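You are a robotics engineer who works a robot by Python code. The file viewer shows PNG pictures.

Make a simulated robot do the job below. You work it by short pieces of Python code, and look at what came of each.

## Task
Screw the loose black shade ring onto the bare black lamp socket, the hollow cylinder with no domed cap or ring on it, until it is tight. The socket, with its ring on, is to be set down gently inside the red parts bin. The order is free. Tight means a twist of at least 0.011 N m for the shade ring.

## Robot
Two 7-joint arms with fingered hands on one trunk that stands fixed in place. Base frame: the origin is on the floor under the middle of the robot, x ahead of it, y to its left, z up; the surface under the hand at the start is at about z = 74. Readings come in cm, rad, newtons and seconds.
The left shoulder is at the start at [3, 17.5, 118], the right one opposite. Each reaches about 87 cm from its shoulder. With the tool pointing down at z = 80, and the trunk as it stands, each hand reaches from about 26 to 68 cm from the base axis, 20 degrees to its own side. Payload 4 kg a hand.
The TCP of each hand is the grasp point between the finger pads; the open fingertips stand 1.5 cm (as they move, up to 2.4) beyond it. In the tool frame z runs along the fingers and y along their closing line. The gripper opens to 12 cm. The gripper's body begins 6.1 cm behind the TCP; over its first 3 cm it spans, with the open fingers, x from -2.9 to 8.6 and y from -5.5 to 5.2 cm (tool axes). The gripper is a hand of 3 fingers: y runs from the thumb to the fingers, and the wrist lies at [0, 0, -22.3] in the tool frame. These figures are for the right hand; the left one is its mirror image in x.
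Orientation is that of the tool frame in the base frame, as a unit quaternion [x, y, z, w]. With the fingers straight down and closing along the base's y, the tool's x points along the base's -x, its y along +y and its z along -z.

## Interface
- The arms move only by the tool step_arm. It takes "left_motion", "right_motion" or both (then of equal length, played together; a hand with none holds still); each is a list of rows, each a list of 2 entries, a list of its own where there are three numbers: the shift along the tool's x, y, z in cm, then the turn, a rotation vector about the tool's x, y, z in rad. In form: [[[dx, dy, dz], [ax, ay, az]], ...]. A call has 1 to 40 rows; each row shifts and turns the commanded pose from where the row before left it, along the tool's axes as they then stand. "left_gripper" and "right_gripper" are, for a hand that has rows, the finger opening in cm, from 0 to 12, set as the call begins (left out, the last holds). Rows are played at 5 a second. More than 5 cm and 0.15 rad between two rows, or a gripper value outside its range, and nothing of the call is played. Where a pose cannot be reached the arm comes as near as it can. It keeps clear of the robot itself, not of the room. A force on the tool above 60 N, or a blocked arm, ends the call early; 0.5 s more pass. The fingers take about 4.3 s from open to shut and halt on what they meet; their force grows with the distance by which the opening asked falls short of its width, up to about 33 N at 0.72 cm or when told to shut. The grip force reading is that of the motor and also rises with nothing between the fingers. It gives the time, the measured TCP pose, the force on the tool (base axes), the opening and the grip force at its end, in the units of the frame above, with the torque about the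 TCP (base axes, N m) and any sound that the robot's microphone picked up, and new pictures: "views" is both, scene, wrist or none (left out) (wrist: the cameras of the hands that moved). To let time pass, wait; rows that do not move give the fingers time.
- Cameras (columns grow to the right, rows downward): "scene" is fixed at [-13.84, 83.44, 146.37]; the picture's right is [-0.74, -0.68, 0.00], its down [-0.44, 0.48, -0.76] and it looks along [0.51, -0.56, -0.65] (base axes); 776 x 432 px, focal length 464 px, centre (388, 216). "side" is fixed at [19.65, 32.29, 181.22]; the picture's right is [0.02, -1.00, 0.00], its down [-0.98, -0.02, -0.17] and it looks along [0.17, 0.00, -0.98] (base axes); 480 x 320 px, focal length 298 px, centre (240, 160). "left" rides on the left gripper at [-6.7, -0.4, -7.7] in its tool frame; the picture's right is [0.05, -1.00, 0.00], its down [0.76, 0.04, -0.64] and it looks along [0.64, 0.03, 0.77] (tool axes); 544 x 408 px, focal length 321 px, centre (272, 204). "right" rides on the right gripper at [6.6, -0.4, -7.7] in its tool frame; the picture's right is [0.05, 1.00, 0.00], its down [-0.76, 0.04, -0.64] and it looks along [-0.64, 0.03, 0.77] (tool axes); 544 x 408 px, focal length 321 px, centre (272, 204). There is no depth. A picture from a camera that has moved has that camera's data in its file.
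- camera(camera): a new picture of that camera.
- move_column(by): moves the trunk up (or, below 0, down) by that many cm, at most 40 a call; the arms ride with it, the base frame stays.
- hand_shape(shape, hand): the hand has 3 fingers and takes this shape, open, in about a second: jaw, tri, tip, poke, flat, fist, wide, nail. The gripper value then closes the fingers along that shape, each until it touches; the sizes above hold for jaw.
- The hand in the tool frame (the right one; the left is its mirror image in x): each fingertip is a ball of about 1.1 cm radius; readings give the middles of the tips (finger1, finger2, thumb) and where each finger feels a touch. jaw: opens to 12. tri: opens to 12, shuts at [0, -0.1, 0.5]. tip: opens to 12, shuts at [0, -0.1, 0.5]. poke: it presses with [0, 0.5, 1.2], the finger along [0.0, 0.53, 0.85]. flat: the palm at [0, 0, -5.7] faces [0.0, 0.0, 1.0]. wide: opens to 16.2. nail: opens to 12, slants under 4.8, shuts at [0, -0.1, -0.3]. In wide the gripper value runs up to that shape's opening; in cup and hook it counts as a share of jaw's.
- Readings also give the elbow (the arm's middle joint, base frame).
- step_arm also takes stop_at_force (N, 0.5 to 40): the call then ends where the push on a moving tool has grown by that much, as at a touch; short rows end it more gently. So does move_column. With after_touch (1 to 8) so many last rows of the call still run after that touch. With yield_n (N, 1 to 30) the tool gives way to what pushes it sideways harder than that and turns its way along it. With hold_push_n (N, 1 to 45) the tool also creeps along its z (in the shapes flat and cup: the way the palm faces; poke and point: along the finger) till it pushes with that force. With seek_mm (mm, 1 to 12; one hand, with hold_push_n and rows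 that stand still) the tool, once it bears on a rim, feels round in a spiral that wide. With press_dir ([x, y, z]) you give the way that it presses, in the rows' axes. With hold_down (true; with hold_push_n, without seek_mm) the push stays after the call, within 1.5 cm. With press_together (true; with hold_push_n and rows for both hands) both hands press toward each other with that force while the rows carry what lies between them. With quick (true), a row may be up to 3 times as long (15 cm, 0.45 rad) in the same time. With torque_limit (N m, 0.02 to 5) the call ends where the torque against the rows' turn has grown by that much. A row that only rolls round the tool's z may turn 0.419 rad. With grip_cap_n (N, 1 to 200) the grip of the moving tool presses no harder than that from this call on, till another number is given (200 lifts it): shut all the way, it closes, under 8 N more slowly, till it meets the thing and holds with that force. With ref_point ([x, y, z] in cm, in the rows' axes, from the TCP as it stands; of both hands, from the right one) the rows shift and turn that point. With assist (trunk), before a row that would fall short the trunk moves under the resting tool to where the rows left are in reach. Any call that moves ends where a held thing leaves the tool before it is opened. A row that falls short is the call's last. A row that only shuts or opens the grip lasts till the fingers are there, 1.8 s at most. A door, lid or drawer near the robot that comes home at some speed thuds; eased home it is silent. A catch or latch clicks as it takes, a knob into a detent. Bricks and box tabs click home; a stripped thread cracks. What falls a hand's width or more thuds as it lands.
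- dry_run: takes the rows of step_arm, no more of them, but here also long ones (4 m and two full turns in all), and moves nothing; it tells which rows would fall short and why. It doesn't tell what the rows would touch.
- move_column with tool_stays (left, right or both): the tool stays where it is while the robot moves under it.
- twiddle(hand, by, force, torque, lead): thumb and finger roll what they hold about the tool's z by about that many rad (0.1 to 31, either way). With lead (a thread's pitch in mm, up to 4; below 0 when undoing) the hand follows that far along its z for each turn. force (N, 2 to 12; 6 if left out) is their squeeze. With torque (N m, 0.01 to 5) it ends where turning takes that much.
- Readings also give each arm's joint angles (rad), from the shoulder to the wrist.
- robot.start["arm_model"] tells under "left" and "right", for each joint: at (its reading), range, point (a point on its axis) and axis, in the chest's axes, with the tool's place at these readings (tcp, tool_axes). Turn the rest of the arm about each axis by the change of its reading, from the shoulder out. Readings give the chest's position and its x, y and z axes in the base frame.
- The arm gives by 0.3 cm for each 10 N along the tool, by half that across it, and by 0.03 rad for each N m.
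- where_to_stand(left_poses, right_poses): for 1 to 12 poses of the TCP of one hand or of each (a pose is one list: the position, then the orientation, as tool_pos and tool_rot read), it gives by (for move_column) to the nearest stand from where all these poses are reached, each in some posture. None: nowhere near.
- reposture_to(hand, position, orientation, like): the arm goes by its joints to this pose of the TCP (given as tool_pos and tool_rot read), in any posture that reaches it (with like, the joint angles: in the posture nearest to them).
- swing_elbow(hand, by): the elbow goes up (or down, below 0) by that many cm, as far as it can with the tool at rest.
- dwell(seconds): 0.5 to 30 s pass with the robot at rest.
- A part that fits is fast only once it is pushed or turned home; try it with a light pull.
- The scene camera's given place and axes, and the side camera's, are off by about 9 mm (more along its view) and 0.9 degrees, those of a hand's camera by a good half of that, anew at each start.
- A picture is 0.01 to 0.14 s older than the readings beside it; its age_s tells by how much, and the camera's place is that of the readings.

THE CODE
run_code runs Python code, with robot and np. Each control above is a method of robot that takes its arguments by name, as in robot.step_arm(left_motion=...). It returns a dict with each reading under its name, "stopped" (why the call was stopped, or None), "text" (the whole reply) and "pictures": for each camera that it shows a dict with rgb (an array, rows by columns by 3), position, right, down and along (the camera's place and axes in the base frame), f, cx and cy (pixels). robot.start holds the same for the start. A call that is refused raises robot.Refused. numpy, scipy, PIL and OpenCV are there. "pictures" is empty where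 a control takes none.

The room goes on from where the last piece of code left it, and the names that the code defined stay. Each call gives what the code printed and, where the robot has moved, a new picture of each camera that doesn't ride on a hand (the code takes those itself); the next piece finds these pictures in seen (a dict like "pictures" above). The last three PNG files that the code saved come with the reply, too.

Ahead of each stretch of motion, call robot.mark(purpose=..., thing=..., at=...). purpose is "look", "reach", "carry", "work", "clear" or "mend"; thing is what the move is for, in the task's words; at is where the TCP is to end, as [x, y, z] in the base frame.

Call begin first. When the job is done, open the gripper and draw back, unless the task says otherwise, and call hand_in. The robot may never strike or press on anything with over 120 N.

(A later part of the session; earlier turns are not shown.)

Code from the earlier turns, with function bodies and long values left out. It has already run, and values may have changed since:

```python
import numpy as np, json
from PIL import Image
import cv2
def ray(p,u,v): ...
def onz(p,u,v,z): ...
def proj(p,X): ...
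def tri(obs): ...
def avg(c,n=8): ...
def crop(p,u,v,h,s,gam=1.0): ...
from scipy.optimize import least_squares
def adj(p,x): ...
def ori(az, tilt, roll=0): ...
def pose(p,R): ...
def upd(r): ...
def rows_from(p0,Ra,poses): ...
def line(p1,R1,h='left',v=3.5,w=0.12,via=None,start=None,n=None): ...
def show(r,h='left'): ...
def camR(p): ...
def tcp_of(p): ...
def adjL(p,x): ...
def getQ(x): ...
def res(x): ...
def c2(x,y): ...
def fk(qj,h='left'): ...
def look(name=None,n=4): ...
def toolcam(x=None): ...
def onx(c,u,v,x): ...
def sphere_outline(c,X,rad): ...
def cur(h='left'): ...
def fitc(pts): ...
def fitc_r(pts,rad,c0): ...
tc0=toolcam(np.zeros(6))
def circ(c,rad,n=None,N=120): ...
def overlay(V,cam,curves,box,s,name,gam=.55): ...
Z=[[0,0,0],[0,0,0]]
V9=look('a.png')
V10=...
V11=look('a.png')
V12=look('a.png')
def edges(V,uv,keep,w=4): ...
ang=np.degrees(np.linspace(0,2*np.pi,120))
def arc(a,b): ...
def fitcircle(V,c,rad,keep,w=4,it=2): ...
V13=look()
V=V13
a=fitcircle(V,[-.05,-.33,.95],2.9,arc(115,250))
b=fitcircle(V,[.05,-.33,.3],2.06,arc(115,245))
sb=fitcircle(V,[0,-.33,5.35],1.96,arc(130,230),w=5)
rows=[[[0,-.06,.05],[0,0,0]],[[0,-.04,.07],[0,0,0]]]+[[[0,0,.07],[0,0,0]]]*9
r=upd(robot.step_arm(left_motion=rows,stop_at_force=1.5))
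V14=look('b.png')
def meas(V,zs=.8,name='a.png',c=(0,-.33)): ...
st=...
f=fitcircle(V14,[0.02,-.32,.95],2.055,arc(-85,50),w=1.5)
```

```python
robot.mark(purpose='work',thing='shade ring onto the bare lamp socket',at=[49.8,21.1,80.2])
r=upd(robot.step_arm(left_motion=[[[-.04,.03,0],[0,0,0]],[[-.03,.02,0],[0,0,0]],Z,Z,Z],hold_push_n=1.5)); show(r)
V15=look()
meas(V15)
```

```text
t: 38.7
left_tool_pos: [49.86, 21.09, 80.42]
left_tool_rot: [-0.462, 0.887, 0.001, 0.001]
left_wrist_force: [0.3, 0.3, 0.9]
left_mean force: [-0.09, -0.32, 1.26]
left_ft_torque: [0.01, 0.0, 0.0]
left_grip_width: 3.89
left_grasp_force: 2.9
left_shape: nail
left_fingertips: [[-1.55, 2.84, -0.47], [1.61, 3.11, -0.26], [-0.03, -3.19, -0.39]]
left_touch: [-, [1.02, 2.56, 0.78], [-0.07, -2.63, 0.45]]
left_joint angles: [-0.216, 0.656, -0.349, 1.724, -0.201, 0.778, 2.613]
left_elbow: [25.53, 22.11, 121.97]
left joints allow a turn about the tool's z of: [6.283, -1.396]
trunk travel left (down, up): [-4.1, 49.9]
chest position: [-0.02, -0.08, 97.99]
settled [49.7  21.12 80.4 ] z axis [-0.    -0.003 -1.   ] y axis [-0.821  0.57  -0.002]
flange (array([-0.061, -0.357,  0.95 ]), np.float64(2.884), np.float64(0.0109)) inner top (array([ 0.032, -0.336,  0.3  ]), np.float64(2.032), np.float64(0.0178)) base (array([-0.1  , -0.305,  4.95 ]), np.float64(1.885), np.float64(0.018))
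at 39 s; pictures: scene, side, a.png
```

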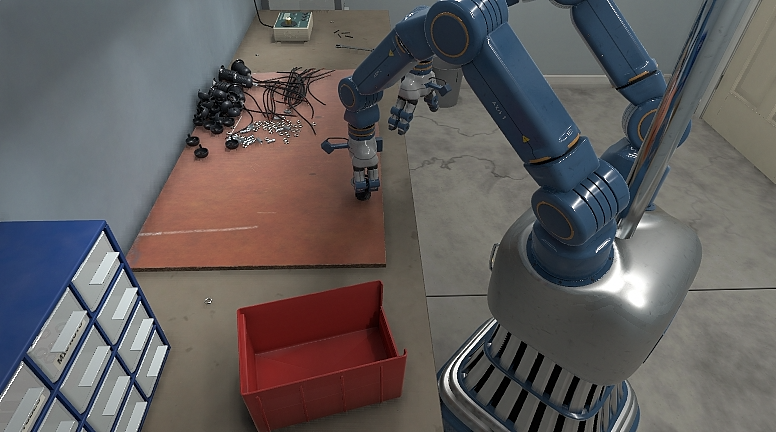

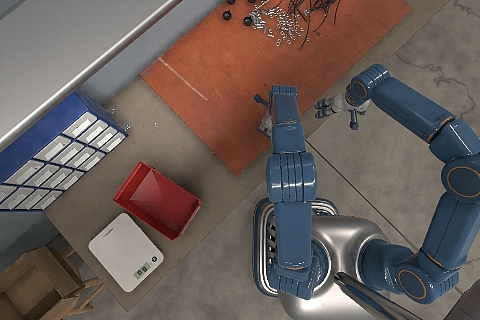

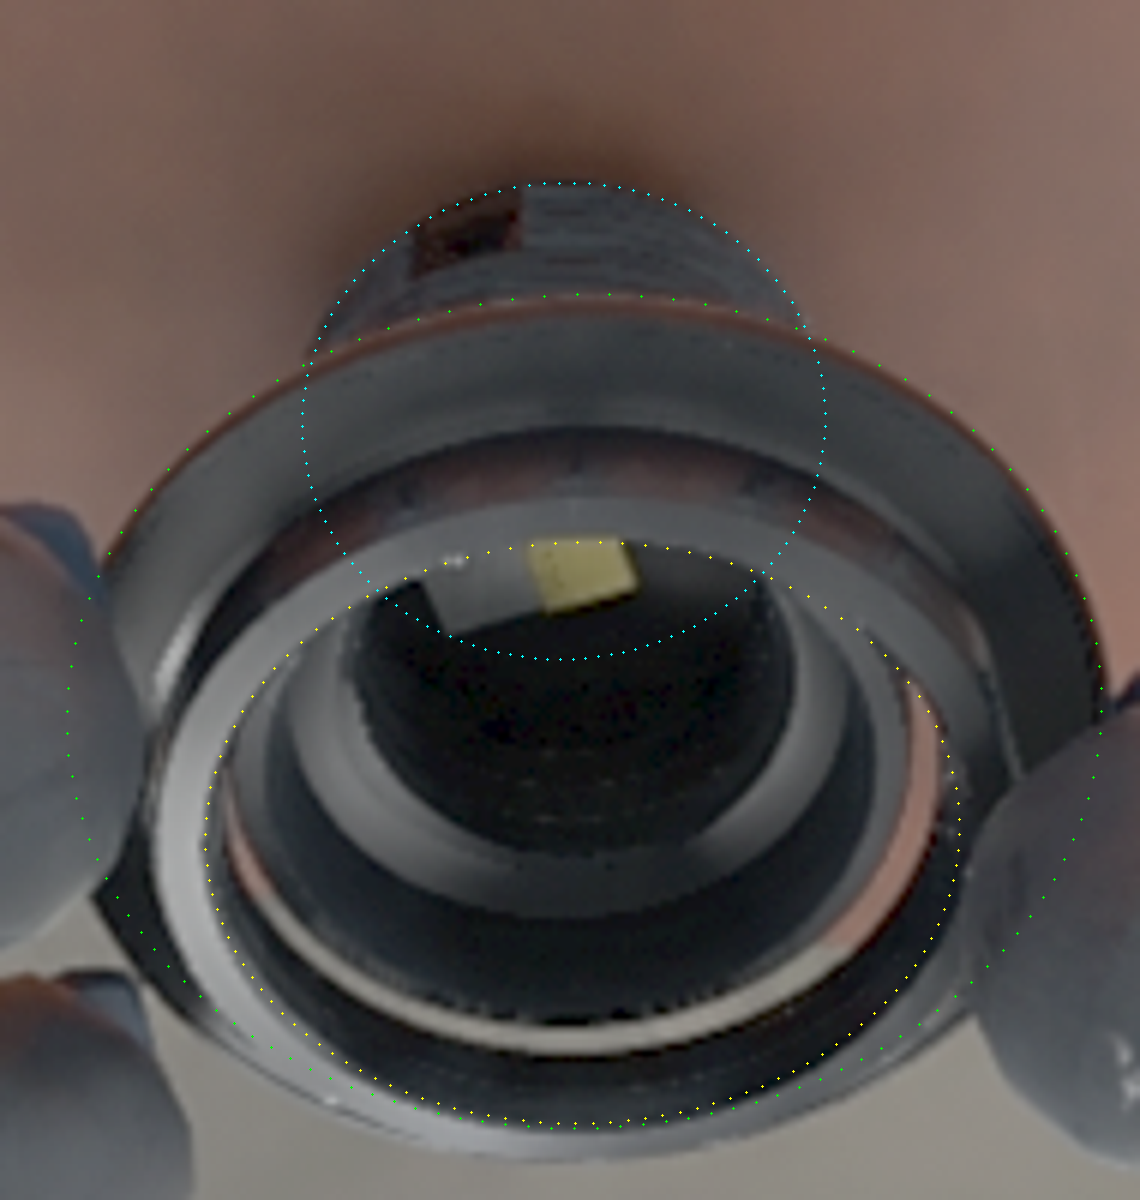

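```python
def gap(V,z=.97):
    st=fitcircle(V,[-.05,-.28,z],1.93,arc(-85,50),w=1.8);f=fitcircle(V,[0.04,-.33,.95],2.05,arc(-85,50),w=1.5)
    print('socket',st[:3],'ring',f[:3],'far gap',(f[0][0]+f[1]-st[0][0]-st[1]).round(3)); return st,f
gap(V14);gap(V15)
r=upd(robot.step_arm(left_motion=[[[-.02,.02,-.07],[0,0,0]],[[-.02,.02,0],[0,0,0]]])); show(r)
V16=look(); st,f=gap(V16)
overlay(V16,tc0,[circ(*st[:2]),circ(*f[:2])],(185,60,375,260),6,'a.png')
```

```text
socket (array([-0.083, -0.247,  0.97 ]), np.float64(1.951), np.float64(0.0044)) ring (array([ 0.054, -0.321,  0.95 ]), np.float64(2.041), np.float64(0.0047)) far gap 0.227
socket (array([-0.031, -0.279,  0.97 ]), np.float64(1.94), np.float64(0.0045)) ring (array([ 0.068, -0.329,  0.95 ]), np.float64(2.043), np.float64(0.0041)) far gap 0.202
t: 39.2
left_tool_pos: [49.87, 21.29, 80.35]
left_tool_rot: [-0.462, 0.887, 0.0, 0.0]
left_wrist_force: [-0.6, -0.6, 0.7]
left_ft_torque: [0.03, 0.04, 0.02]
left_grip_width: 3.89
left_grasp_force: 3.3
left_shape: nail
left_fingertips: [[-1.55, 2.84, -0.47], [1.61, 3.11, -0.26], [-0.03, -3.19, -0.39]]
left_touch: [-, [1.02, 2.44, 0.79], [-0.04, -2.56, 0.54]]
left_joint angles: [-0.215, 0.656, -0.349, 1.723, -0.201, 0.78, 2.609]
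left_elbow: [25.78, 22.55, 121.95]
left joints allow a turn about the tool's z of: [6.283, -1.396]
trunk travel left (down, up): [-4.1, 49.9]
chest position: [-0.02, -0.08, 97.99]
settled [49.7  21.18 80.44] z axis [ 0.002 -0.005 -1.   ] y axis [-0.821  0.571 -0.004]
socket (array([-0.036, -0.283,  0.97 ]), np.float64(1.951), np.float64(0.0046)) ring (array([ 0.07 , -0.329,  0.95 ]), np.float64(2.044), np.float64(0.0041)) far gap 0.199
at 39 s; pictures: scene, side, a.png
```

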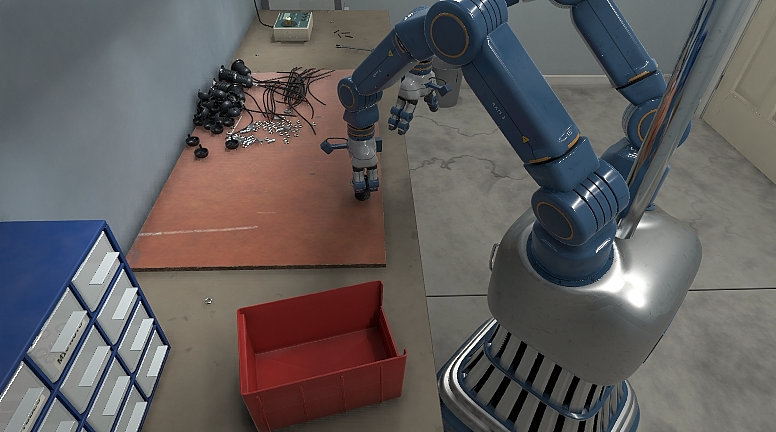

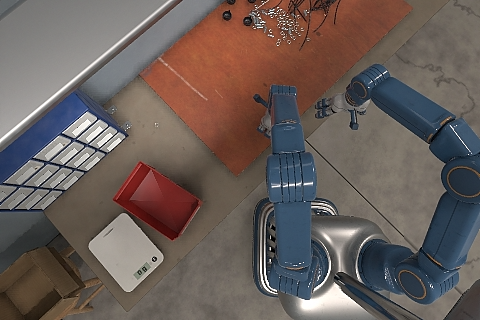

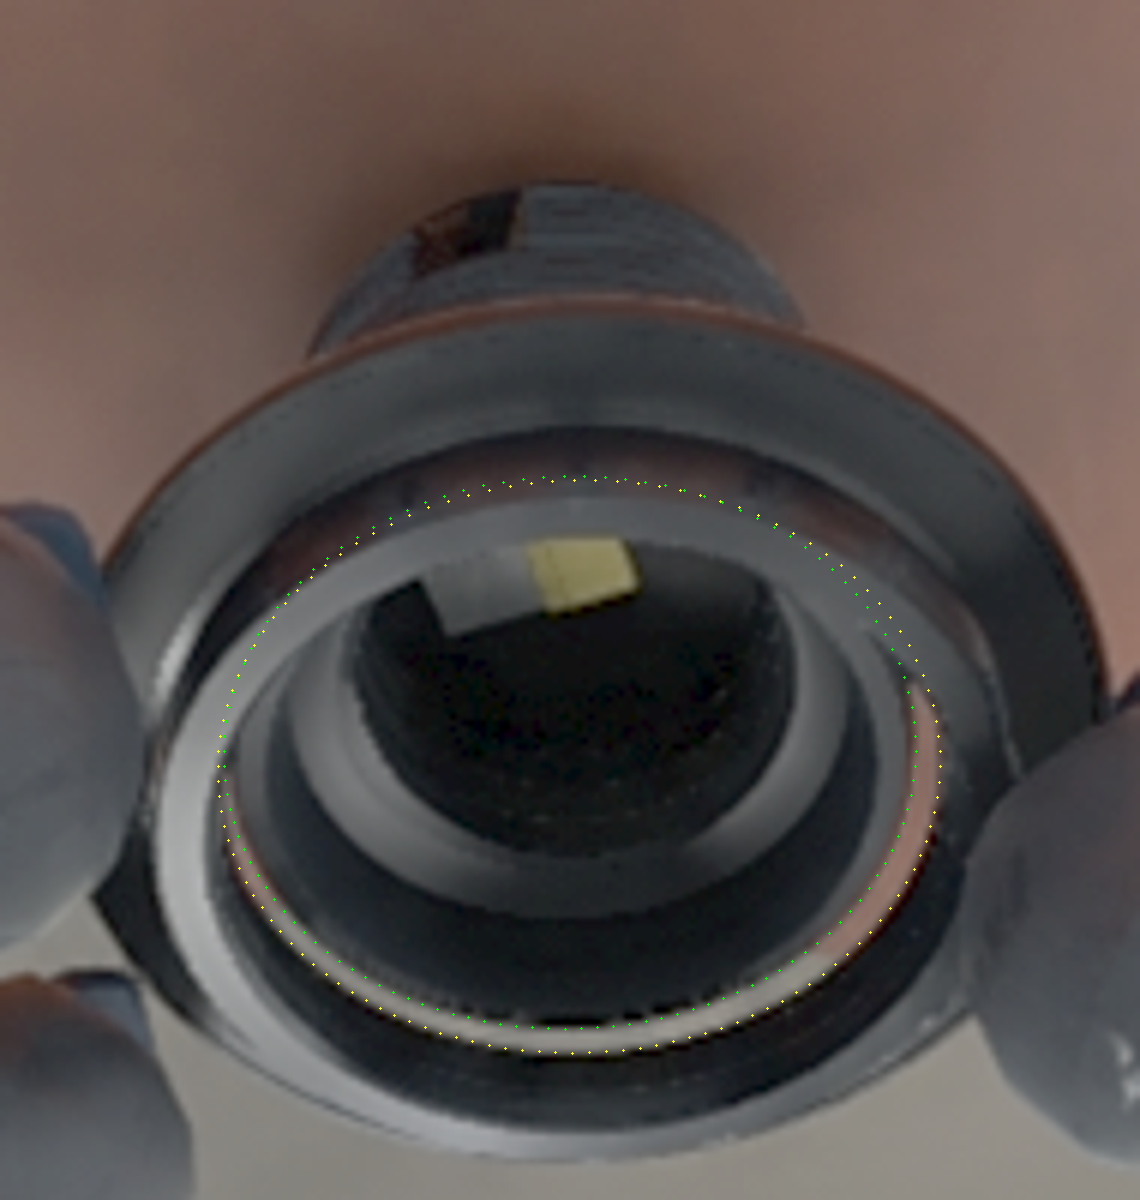

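```python
def shift(Va,Vb,box):
    x0,y0,x1,y1=box
    A=cv2.cvtColor(Va['rgb'],cv2.COLOR_RGB2GRAY).astype(np.float32)[y0:y1,x0:x1];B=cv2.cvtColor(Vb['rgb'],cv2.COLOR_RGB2GRAY).astype(np.float32)[y0:y1,x0:x1]
    W=np.eye(2,3,dtype=np.float32)
    try: cc,W=cv2.findTransformECC(A,B,W,cv2.MOTION_TRANSLATION,(3,200,1e-6),None,3); return W[:,2].round(2)
    except Exception as e: return None
for nm,a_,b_ in [('13-14',V13,V14),('14-15',V14,V15),('15-16',V15,V16)]:
    print(nm,{k:shift(a_,b_,bx) for k,bx in dict(boardL=(10,50,110,120),floor=(270,295,370,400),tableedge=(230,265,400,295),base=(232,80,320,108),contact=(248,152,300,175),ring=(215,112,350,146)).items()})
```

```text
13-14 {'boardL': array([-8.16,  1.43], dtype=float32), 'floor': array([-0.08,  0.4 ], dtype=float32), 'tableedge': array([-0.41,  2.54], dtype=float32), 'base': array([-3.86,  0.2 ], dtype=float32), 'contact': array([-4.52,  2.04], dtype=float32), 'ring': array([0.02, 0.17], dtype=float32)}
14-15 {'boardL': array([0.62, 0.12], dtype=float32), 'floor': array([ 0.01, -0.02], dtype=float32), 'tableedge': array([0.  , 0.22], dtype=float32), 'base': array([1.16, 0.71], dtype=float32), 'contact': array([0.94, 0.46], dtype=float32), 'ring': array([0.5 , 0.01], dtype=float32)}
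15-16 {'boardL': array([1.91, 2.06], dtype=float32), 'floor': array([0.19, 0.09], dtype=float32), 'tableedge': array([0.04, 1.09], dtype=float32), 'base': array([0.  , 0.14], dtype=float32), 'contact': array([0.17, 0.08], dtype=float32), 'ring': array([0.15, 0.06], dtype=float32)}
at 39 s; pictures: none, as the robot has not moved
```

```python
def turn(total,step,push,ref=(0,-.32,.9),lead=0,**kw):
    n=int(np.ceil(abs(total)/step))+1; wt=np.ones(n); wt[0]=wt[-1]=.5; wt*=total/wt.sum()
    rows=[[[0,0,float(lead*a/2/np.pi)],[0,0,float(a)]] for a in wt]
    if push: kw['hold_push_n']=push
    return upd(robot.step_arm(left_motion=rows,ref_point=list(ref),**kw))
r=turn(1.5,.15,2.0); show(r)
V17=look('b.png'); st,f=gap(V17)
overlay(V17,tc0,[circ(*st[:2]),circ(*f[:2])],(185,60,375,260),6,'a.png')
```

```text
t: 41.9
left_tool_pos: [50.22, 21.38, 80.24]
left_tool_rot: [0.266, 0.964, 0.003, 0.001]
left_wrist_force: [-0.2, -0.5, 3.8]
left_ft_torque: [0.02, 0.0, 0.02]
left_grip_width: 3.99
left_grasp_force: 4.2
left_shape: nail
left_fingertips: [[-1.55, 2.84, -0.47], [1.58, 3.13, -0.3], [-0.04, -3.21, -0.44]]
left_touch: [[-1.14, 2.48, 0.58], [0.9, 2.48, 0.69], [-0.22, -2.74, 0.52]]
left_joint angles: [0.024, 0.639, -0.024, 1.707, -0.468, 0.833, 1.312]
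left_elbow: [25.71, 26.65, 120.41]
left joints allow a turn about the tool's z of: [4.712, -2.793]
trunk travel left (down, up): [-4.1, 49.9]
chest position: [-0.04, -0.09, 97.99]
settled [50.05 21.46 80.25] z axis [-0.002  0.003 -1.   ] y axis [0.512 0.859 0.001]
socket (array([-0.054, -0.162,  0.97 ]), np.float64(1.95), np.float64(0.0034)) ring (array([-0.039, -0.27 ,  0.95 ]), np.float64(2.114), np.float64(0.003)) far gap 0.179
at 42 s; pictures: scene, side, b.png, a.png
```

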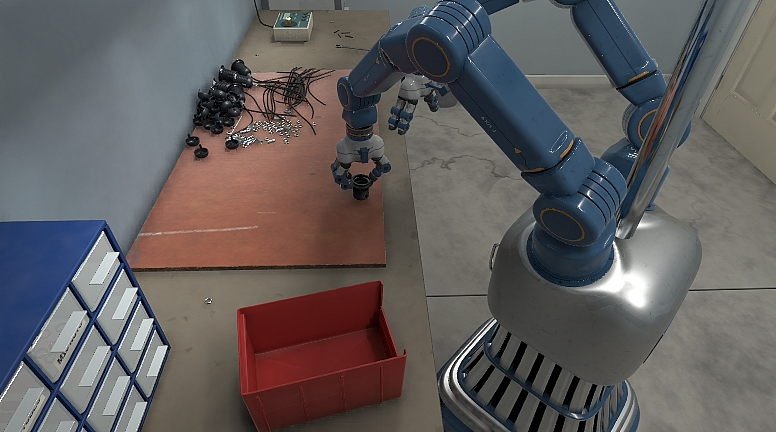

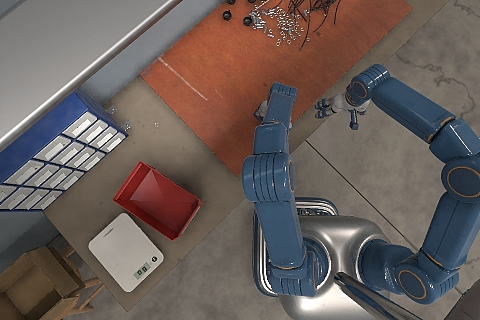

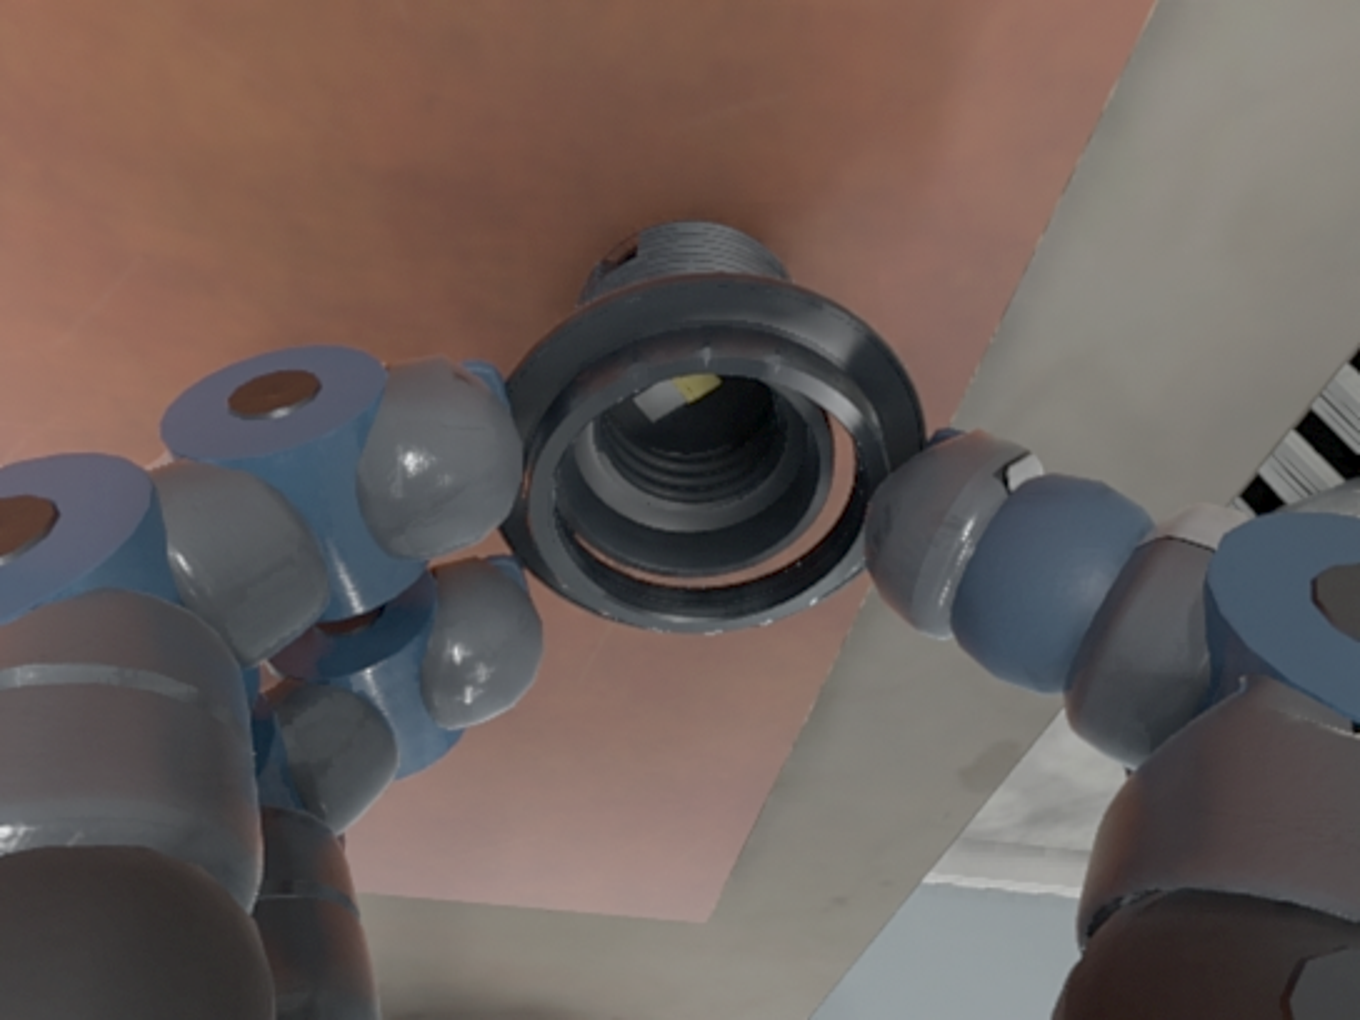

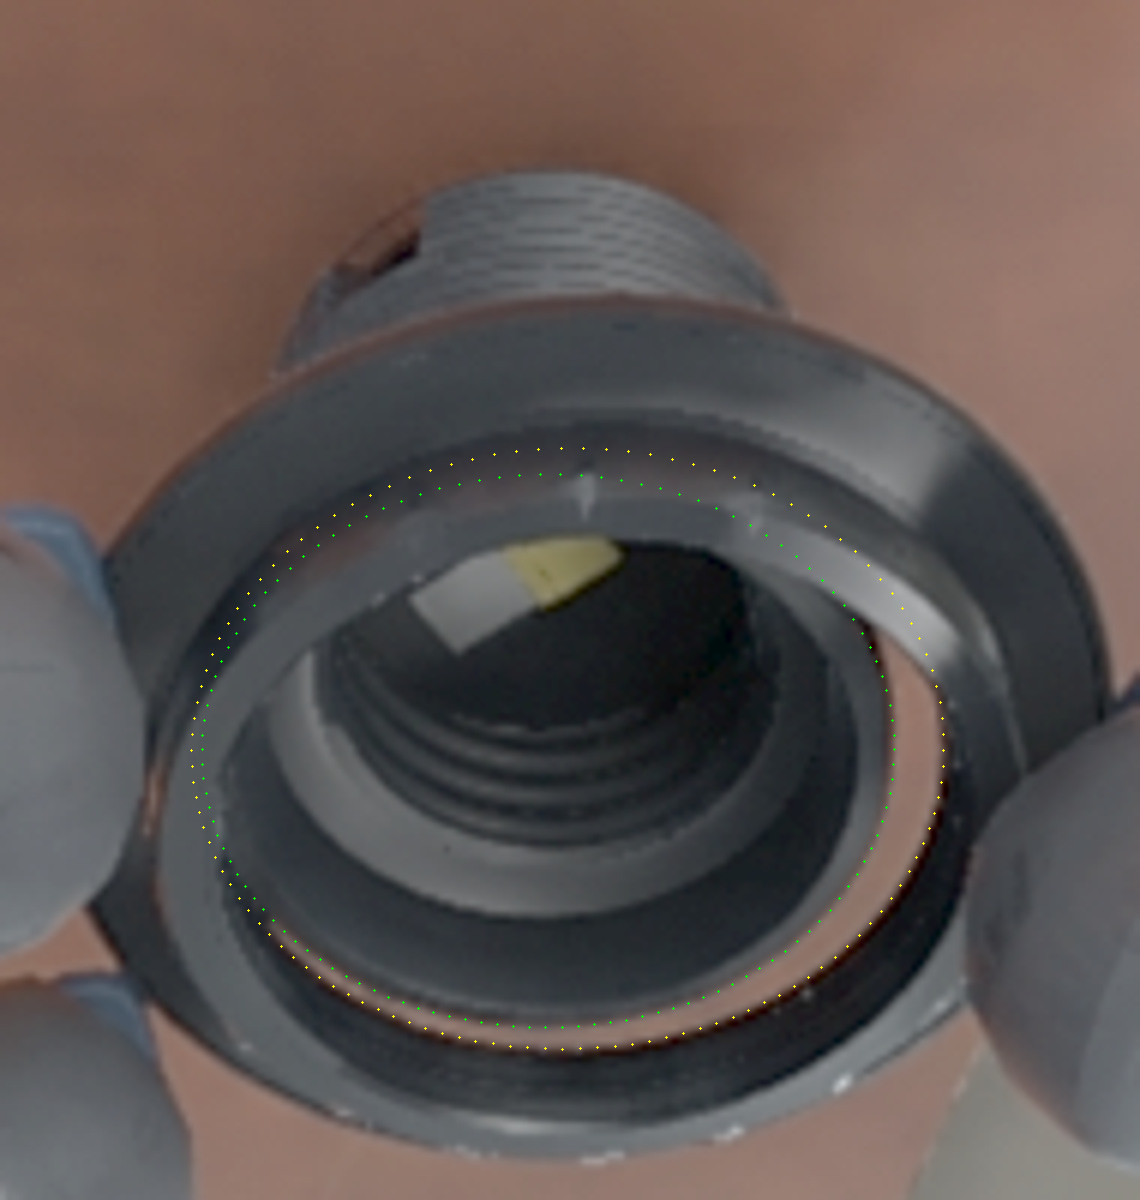

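```python
def full(V,cs=(-.05,-.3),zs=.97,name='a.png',w=3):
    a=fitcircle(V,[-.05,-.36,.95],2.89,arc(115,250),w=3);b=fitcircle(V,[.04,-.35,.3],2.05,arc(115,245),w=2)
    st=fitcircle(V,[*cs,zs],1.94,arc(-85,60),w=w);f=fitcircle(V,[0.05,-.35,.95],2.045,arc(-85,60),w=1.5)
    sb=fitcircle(V,[*cs,zs+4.18],1.96,arc(135,225),w=5)
    print('flange',a[:3],'\ninner top',b[:3],'\ninner bot',f[:3],'far',(f[0][0]+f[1]).round(3),'\nsock top',st[:3],'far',(st[0][0]+st[1]).round(3),'\nbase',sb[:3],'near',(sb[0][0]-sb[1]).round(3))
    overlay(V,tc0,[circ(*st[:2]),circ(*f[:2]),circ(*sb[:2])],(185,60,375,260),6,name)
full(V17,(-.05,-.16),w=1.5)
robot.mark(purpose='mend',thing='shade ring onto the bare lamp socket',at=[50.3,21.5,80.2])
r=upd(robot.step_arm(left_motion=[[[0,0,-.2],[0,0,0]],[[0,0,-.12],[0,0,0]],[[-.04,.09,0],[0,0,0]],[[-.03,.09,0],[0,0,0]]])); show(r)
V18=look(); full(V18,(0,-.34),1.15)
```

```text
flange (array([-0.023, -0.394,  0.95 ]), np.float64(2.919), np.float64(0.0102)) 
inner top (array([ 0.057, -0.436,  0.3  ]), np.float64(2.063), np.float64(0.0119)) 
inner bot (array([-0.034, -0.274,  0.95 ]), np.float64(2.109), np.float64(0.0034)) far 2.075 
sock top (array([-0.051, -0.163,  0.97 ]), np.float64(1.946), np.float64(0.0037)) far 1.895 
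base (array([-0.342, -0.292,  5.15 ]), np.float64(1.646), np.float64(0.0112)) near -1.988
t: 43.0
left_tool_pos: [50.27, 21.53, 80.44]
left_tool_rot: [0.266, 0.964, 0.003, 0.001]
left_wrist_force: [-0.2, 0.9, 0.5]
left_ft_torque: [0.01, 0.0, 0.01]
left_grip_width: 3.93
left_grasp_force: 3.0
left_shape: nail
left_fingertips: [[-1.55, 2.84, -0.47], [1.47, 3.12, -0.28], [-0.04, -3.21, -0.44]]
left_touch: [-, [0.88, 2.49, 0.65], [-0.19, -2.76, 0.54]]
left_joint angles: [0.026, 0.637, -0.023, 1.7, -0.464, 0.841, 1.307]
left_elbow: [25.9, 26.6, 121.0]
left joints allow a turn about the tool's z of: [4.712, -2.793]
trunk travel left (down, up): [-4.1, 49.9]
chest position: [-0.02, -0.08, 97.98]
settled [50.23 21.64 80.47] z axis [-0.001  0.002 -1.   ] y axis [0.512 0.859 0.002]
flange (array([-0.043, -0.379,  0.95 ]), np.float64(2.931), np.float64(0.0105)) 
inner top (array([ 0.039, -0.401,  0.3  ]), np.float64(2.075), np.float64(0.0064)) 
inner bot (array([-0.1 , -0.28,  0.95]), np.float64(2.081), np.float64(0.0042)) far 1.981 
sock top (array([-0.112, -0.33 ,  1.15 ]), np.float64(1.939), np.float64(0.0028)) far 1.827 
base (array([-0.406, -0.482,  5.33 ]), np.float64(1.627), np.float64(0.0104)) near -2.033
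at 43 s; pictures: scene, side, a.png
```

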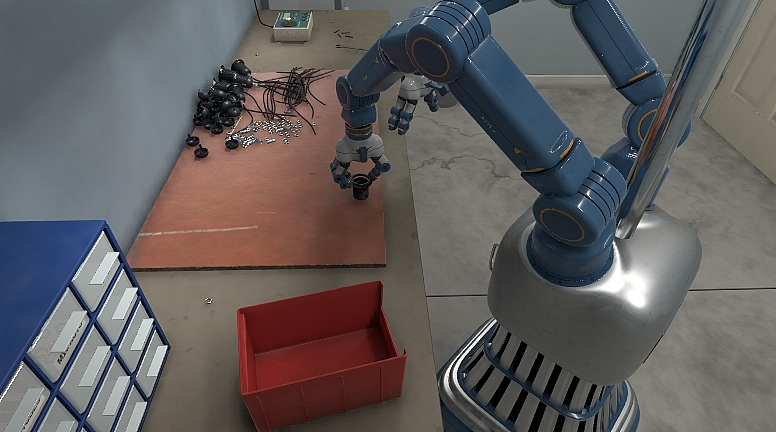

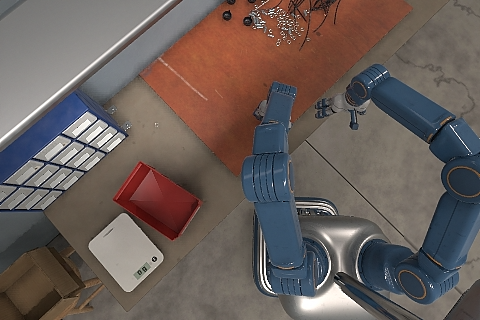

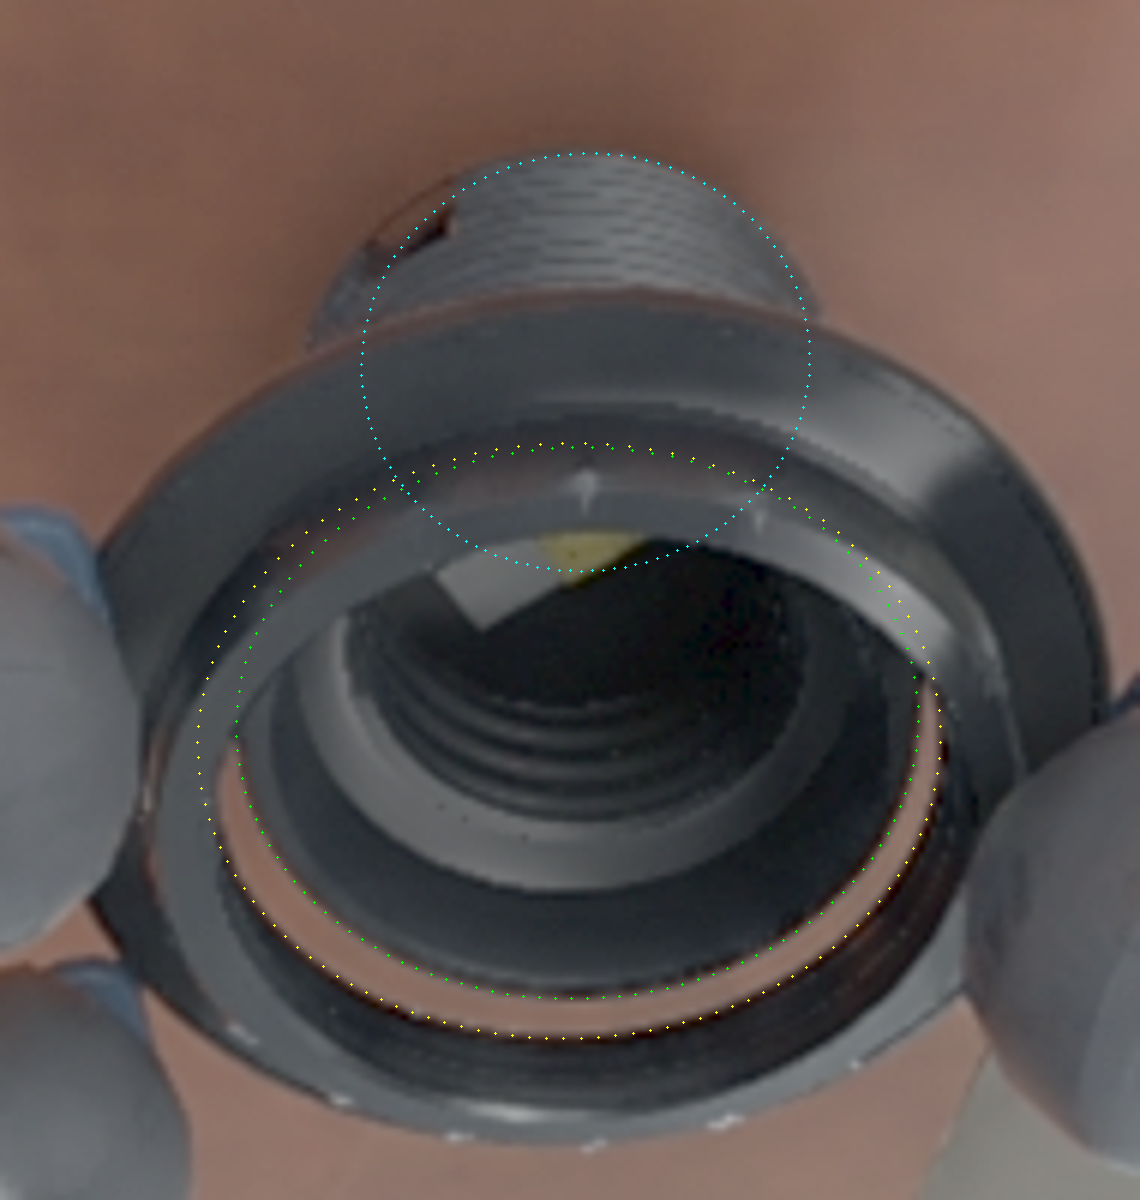

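```python
ARCS=[arc(115,250),arc(120,240),arc(-85,70),arc(-12,12),arc(30,55)|arc(-52,-30)]
def ringcurves(x,M):
    n=np.array([x[3],x[4],1.]);n/=np.linalg.norm(n)
    return [circ(np.array(x[:3])-n*h,R_,n,N) for (R_,h),N in zip(M,[120]*5)],n
def resid(x,M,Es):
    n=np.array([x[3],x[4],1.]);n/=np.linalg.norm(n);r=[]
    for (R_,h),E in zip(M,Es):
        if len(E)==0: continue
        c=np.array(x[:3])-n*h
        D_=tc0['along']+np.outer((E[:,0]-272)/320.9,tc0['right'])+np.outer((E[:,1]-204)/320.9,tc0['down'])
        X=tc0['position']+D_*(((c-tc0['position'])@n)/(D_@n))[:,None]
        r+=list(np.linalg.norm(X-c,axis=1)-R_)
    return np.array(r)
def getE(V,x,M,w,arcs=None): return [edges(V,proj(tc0,C),k,w) for C,k in zip(ringcurves(x,M)[0],arcs or ARCS)]
M=[(2.9,0),(2.05,.65),(2.05,0),(2.3,.7),(2.9,.12)]
x=np.array([-.01,-.34,.95,0,0])
for it in range(3):
    Es=getE(V11,x,M,3 if it==0 else 1.5)
    mk=lambda y:[(y[2],0),(y[3],y[4]),(y[5],y[6]),(2.3,y[7]),(y[2],y[8])]
    o_=least_squares(lambda y:resid([y[0],y[1],.95,0,0],mk(y),Es),[x[0],x[1],2.9,2.05,.65,2.05,0,.7,.12],loss='soft_l1',f_scale=.01)
    M=mk(o_.x);x[:2]=o_.x[:2]
print(x,np.round(M,3),np.median(abs(o_.fun)))
def fitring(V,x0,arcs=None):
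    x=np.array(x0,float)
    for it in range(3):
        Es=getE(V,x,M,[2.5,1.8,1.2][it],arcs);o_=least_squares(lambda y:resid(y,M,Es),x,loss='soft_l1',f_scale=.01);x=o_.x
    print('ring',x[:3].round(3),'tilt deg',np.degrees(x[3:]).round(2),np.median(abs(o_.fun)).round(4));return x
for V in (V10,V11,V12,V13,V14,V16): fitring(V,x)
fitring(V9,[.08,-.2,.95,0,0],[ARCS[0],ARCS[1],ang<-1,ARCS[3],arc(30,80)|arc(-70,-30)])
fitring(V17,[0,-.38,.9,0,.03],[ARCS[0],ARCS[1],arc(-85,40),ARCS[3],ARCS[4]]);xr=fitring(V18,[-.03,-.36,.92,0,.03])
overlay(V18,tc0,[C[k] for C,k in zip(ringcurves(xr,M)[0],ARCS)],(185,60,375,260),6,'a.png')
```

```text
[-0.02838003 -0.32364385  0.95        0.          0.        ] [[2.896 0.   ]
 [2.018 0.698]
 [2.016 0.076]
 [2.3   0.739]
 [2.896 0.215]] 0.0076074250798849885
ring [-0.051 -0.36   0.871] tilt deg [-0.09  0.84] 0.007
ring [-0.047 -0.327  0.925] tilt deg [-0.23  0.54] 0.0066
ring [-0.068 -0.329  0.89 ] tilt deg [-0.62  0.23] 0.0059
ring [-0.063 -0.325  0.898] tilt deg [-0.42  0.13] 0.007
ring [-0.059 -0.333  0.89 ] tilt deg [-0.21  0.49] 0.0066
ring [-0.066 -0.347  0.871] tilt deg [-0.09  0.68] 0.0078
ring [-0.007 -0.19   0.831] tilt deg [0.45 1.07] 0.0045
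ring [-0.101 -0.364  0.848] tilt deg [-0.73  3.13] 0.0054
ring [-0.152 -0.34   0.867] tilt deg [-1.94  2.72] 0.0065
at 43 s; pictures: a.png
```

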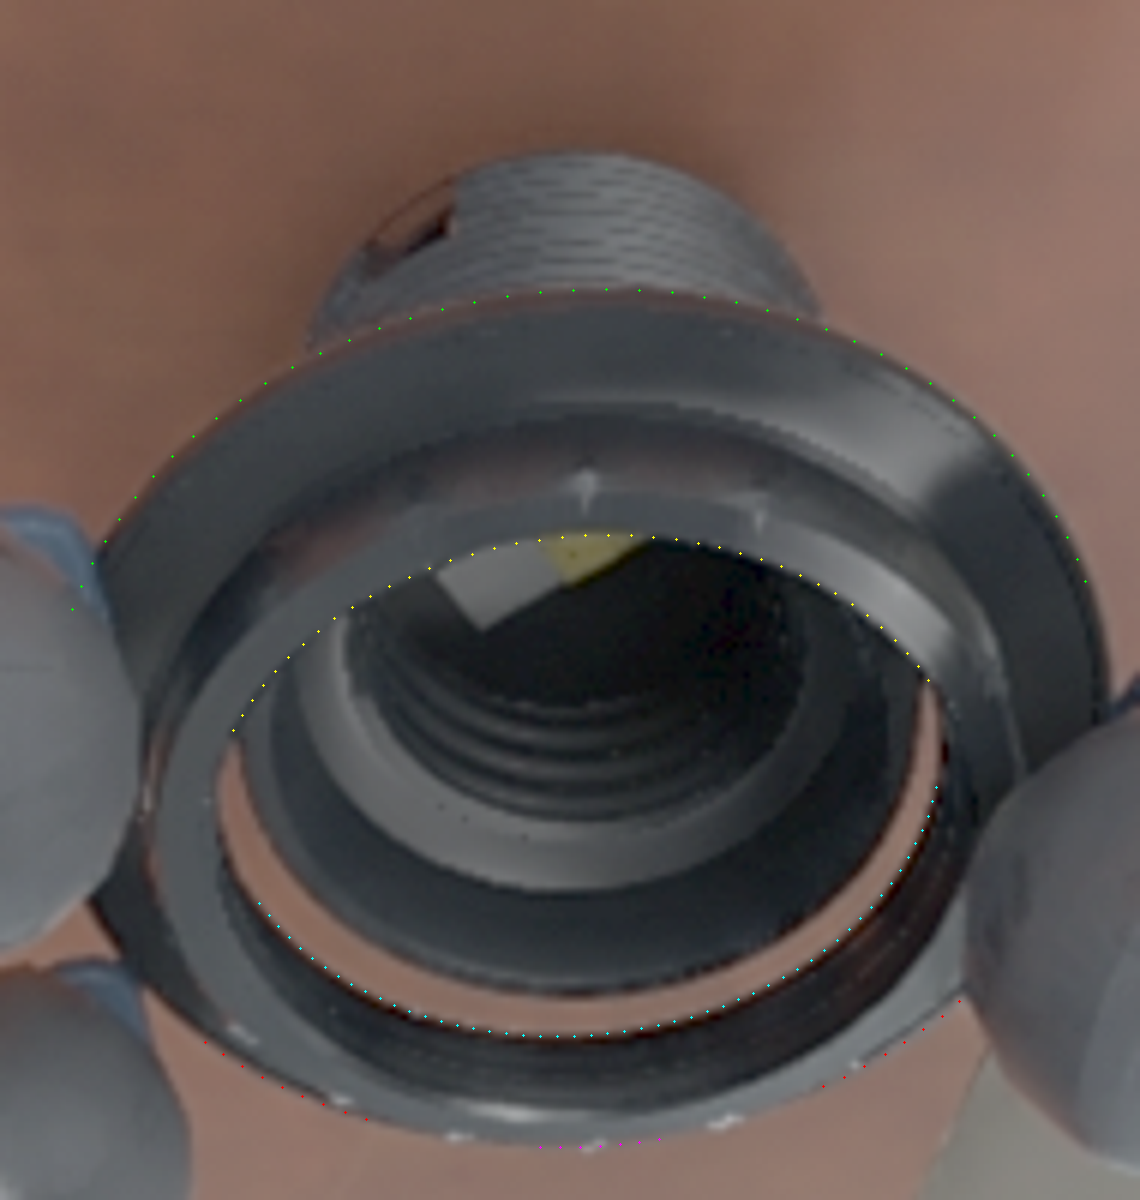

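```python
robot.mark(purpose='work',thing='shade ring onto the bare lamp socket',at=[50.25,21.55,80.0])
r=upd(robot.step_arm(left_motion=[[[-.01,0,.07],[0,0,0]]]+[[[0,0,.07],[0,0,0]]]*10,stop_at_force=1.5)); show(r)
V19=look(); xr=fitring(V19,xr)
st=fitcircle(V19,[-.15,-.33,.85],1.92,arc(-85,60),w=2);print(st[:3])
overlay(V19,tc0,[],(185,60,375,260),6,'a.png')
```

```text
t: 45.5
left_tool_pos: [50.43, 21.51, 79.72]
left_tool_rot: [0.266, 0.964, 0.003, 0.001]
left_wrist_force: [-0.5, 0.1, -0.2]
left_ft_torque: [0.03, -0.01, 0.0]
left_grip_width: 3.93
left_grasp_force: 3.0
left_shape: nail
left_fingertips: [[-1.55, 2.84, -0.47], [1.45, 3.13, -0.3], [-0.04, -3.21, -0.44]]
left_touch: [-, [0.91, 2.44, 0.68], [-0.16, -2.69, 0.59]]
left_joint angles: [0.028, 0.653, -0.028, 1.702, -0.468, 0.822, 1.311]
left_elbow: [26.21, 26.52, 120.47]
left joints allow a turn about the tool's z of: [4.712, -2.793]
trunk travel left (down, up): [-4.1, 49.9]
chest position: [-0.02, -0.07, 97.98]
settled [50.32 21.53 79.55] z axis [-0.     0.003 -1.   ] y axis [0.511 0.859 0.002]
ring [-0.156 -0.346  0.868] tilt deg [-2.1   2.75] 0.0102
(array([-0.015, -0.389,  0.85 ]), np.float64(1.874), np.float64(0.0224))
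at 46 s; pictures: scene, side, a.png
```

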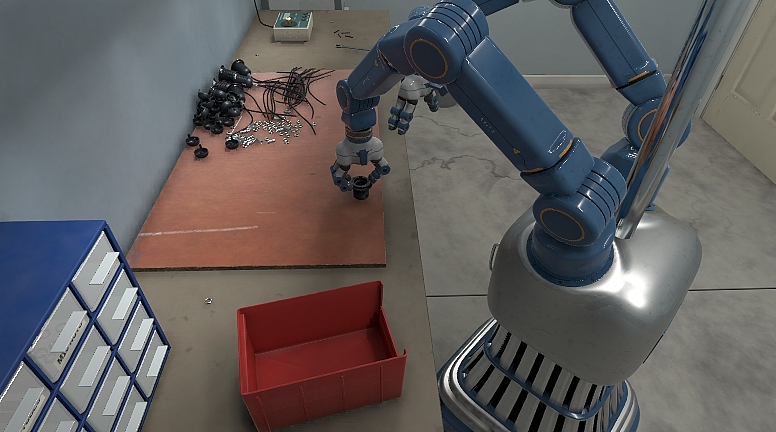

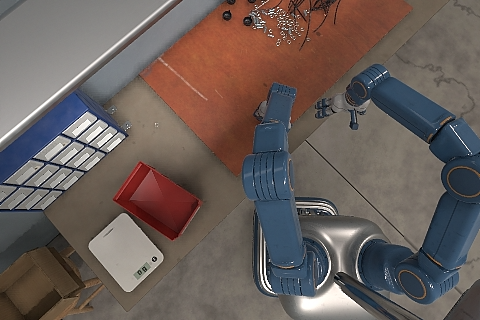

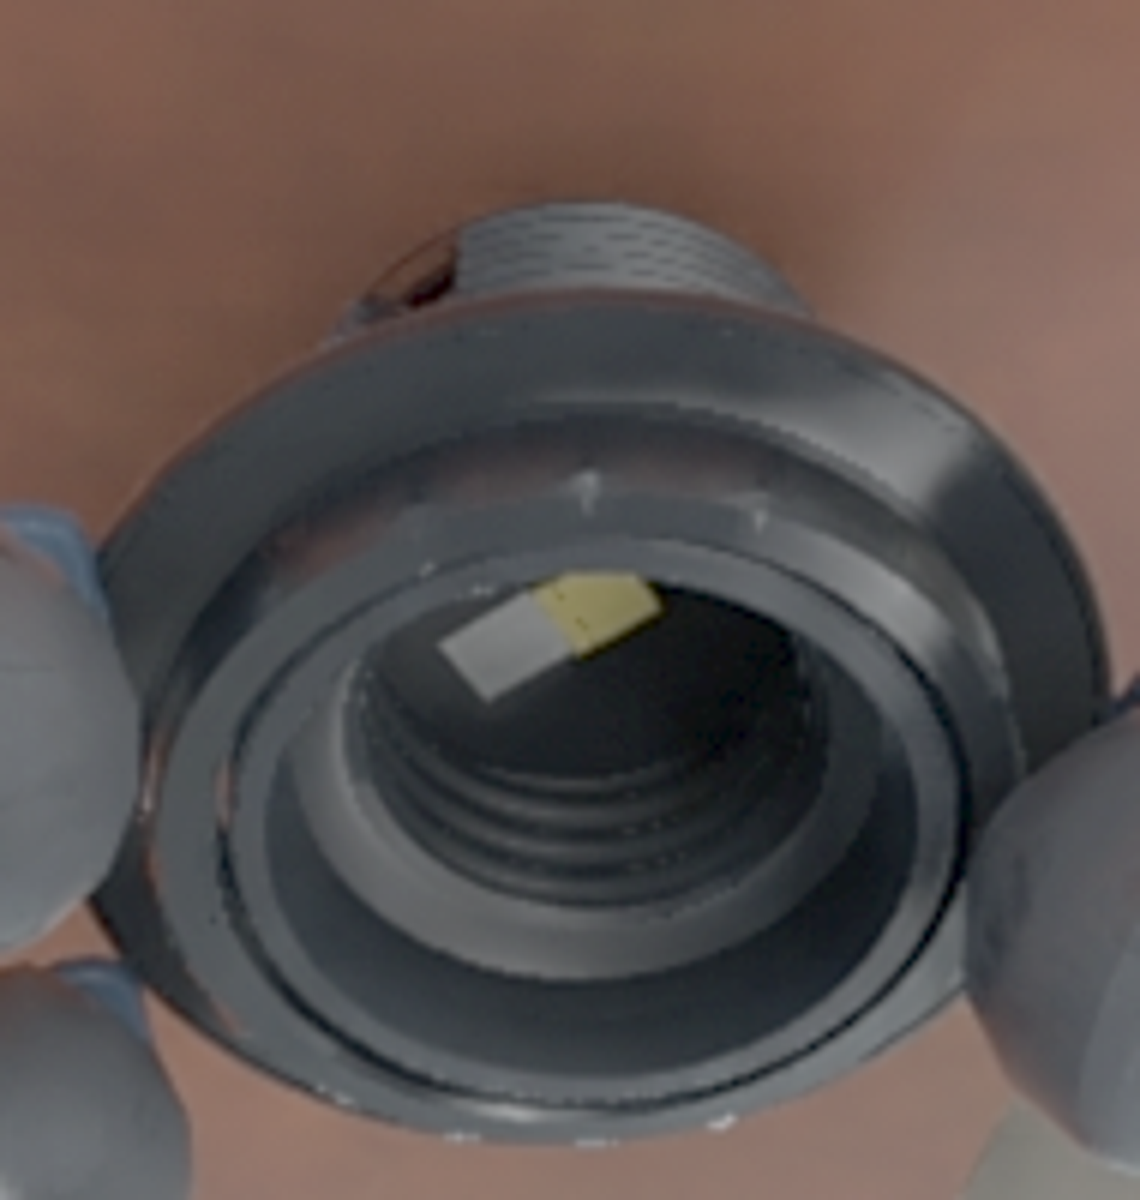

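```python
rows=[[[0,0,.05],[.011,.008,0]]]*3+[[[0,0,.08],[0,0,0]]]*10
r=upd(robot.step_arm(left_motion=rows,stop_at_force=1.5,ref_point=[-.15,-.35,.6])); show(r)
V20=look('b.png')
overlay(V20,tc0,[],(185,80,375,280),6,'a.png')
```

```text
t: 48.6
left_tool_pos: [50.59, 21.45, 78.96]
left_tool_rot: [0.265, 0.964, -0.011, -0.015]
left_wrist_force: [0.3, 0.0, -0.6]
left_ft_torque: [-0.02, -0.02, 0.01]
left_grip_width: 3.8
left_grasp_force: 3.5
left_shape: nail
left_fingertips: [[-1.55, 2.84, -0.47], [1.45, 3.13, -0.3], [-0.04, -3.05, -0.44]]
left_touch: [-, [0.89, 2.33, 0.68], [-0.05, -2.1, -0.3]]
left_joint angles: [0.051, 0.682, -0.014, 1.662, -0.436, 0.862, 1.276]
left_elbow: [26.73, 26.85, 119.57]
left joints allow a turn about the tool's z of: [4.712, -2.793]
trunk travel left (down, up): [-4.1, 49.9]
chest position: [-0.02, -0.08, 97.98]
stopped in row 13 (left hand): the force on the tool changed by as much as was asked; the commanded pose now lies on the row's line, as far along as the tool got
settled [50.29 21.61 79.15] z axis [-0.038 -0.018 -0.999] y axis [ 0.509  0.86  -0.035]
at 49 s; pictures: scene, side, b.png, a.png
```

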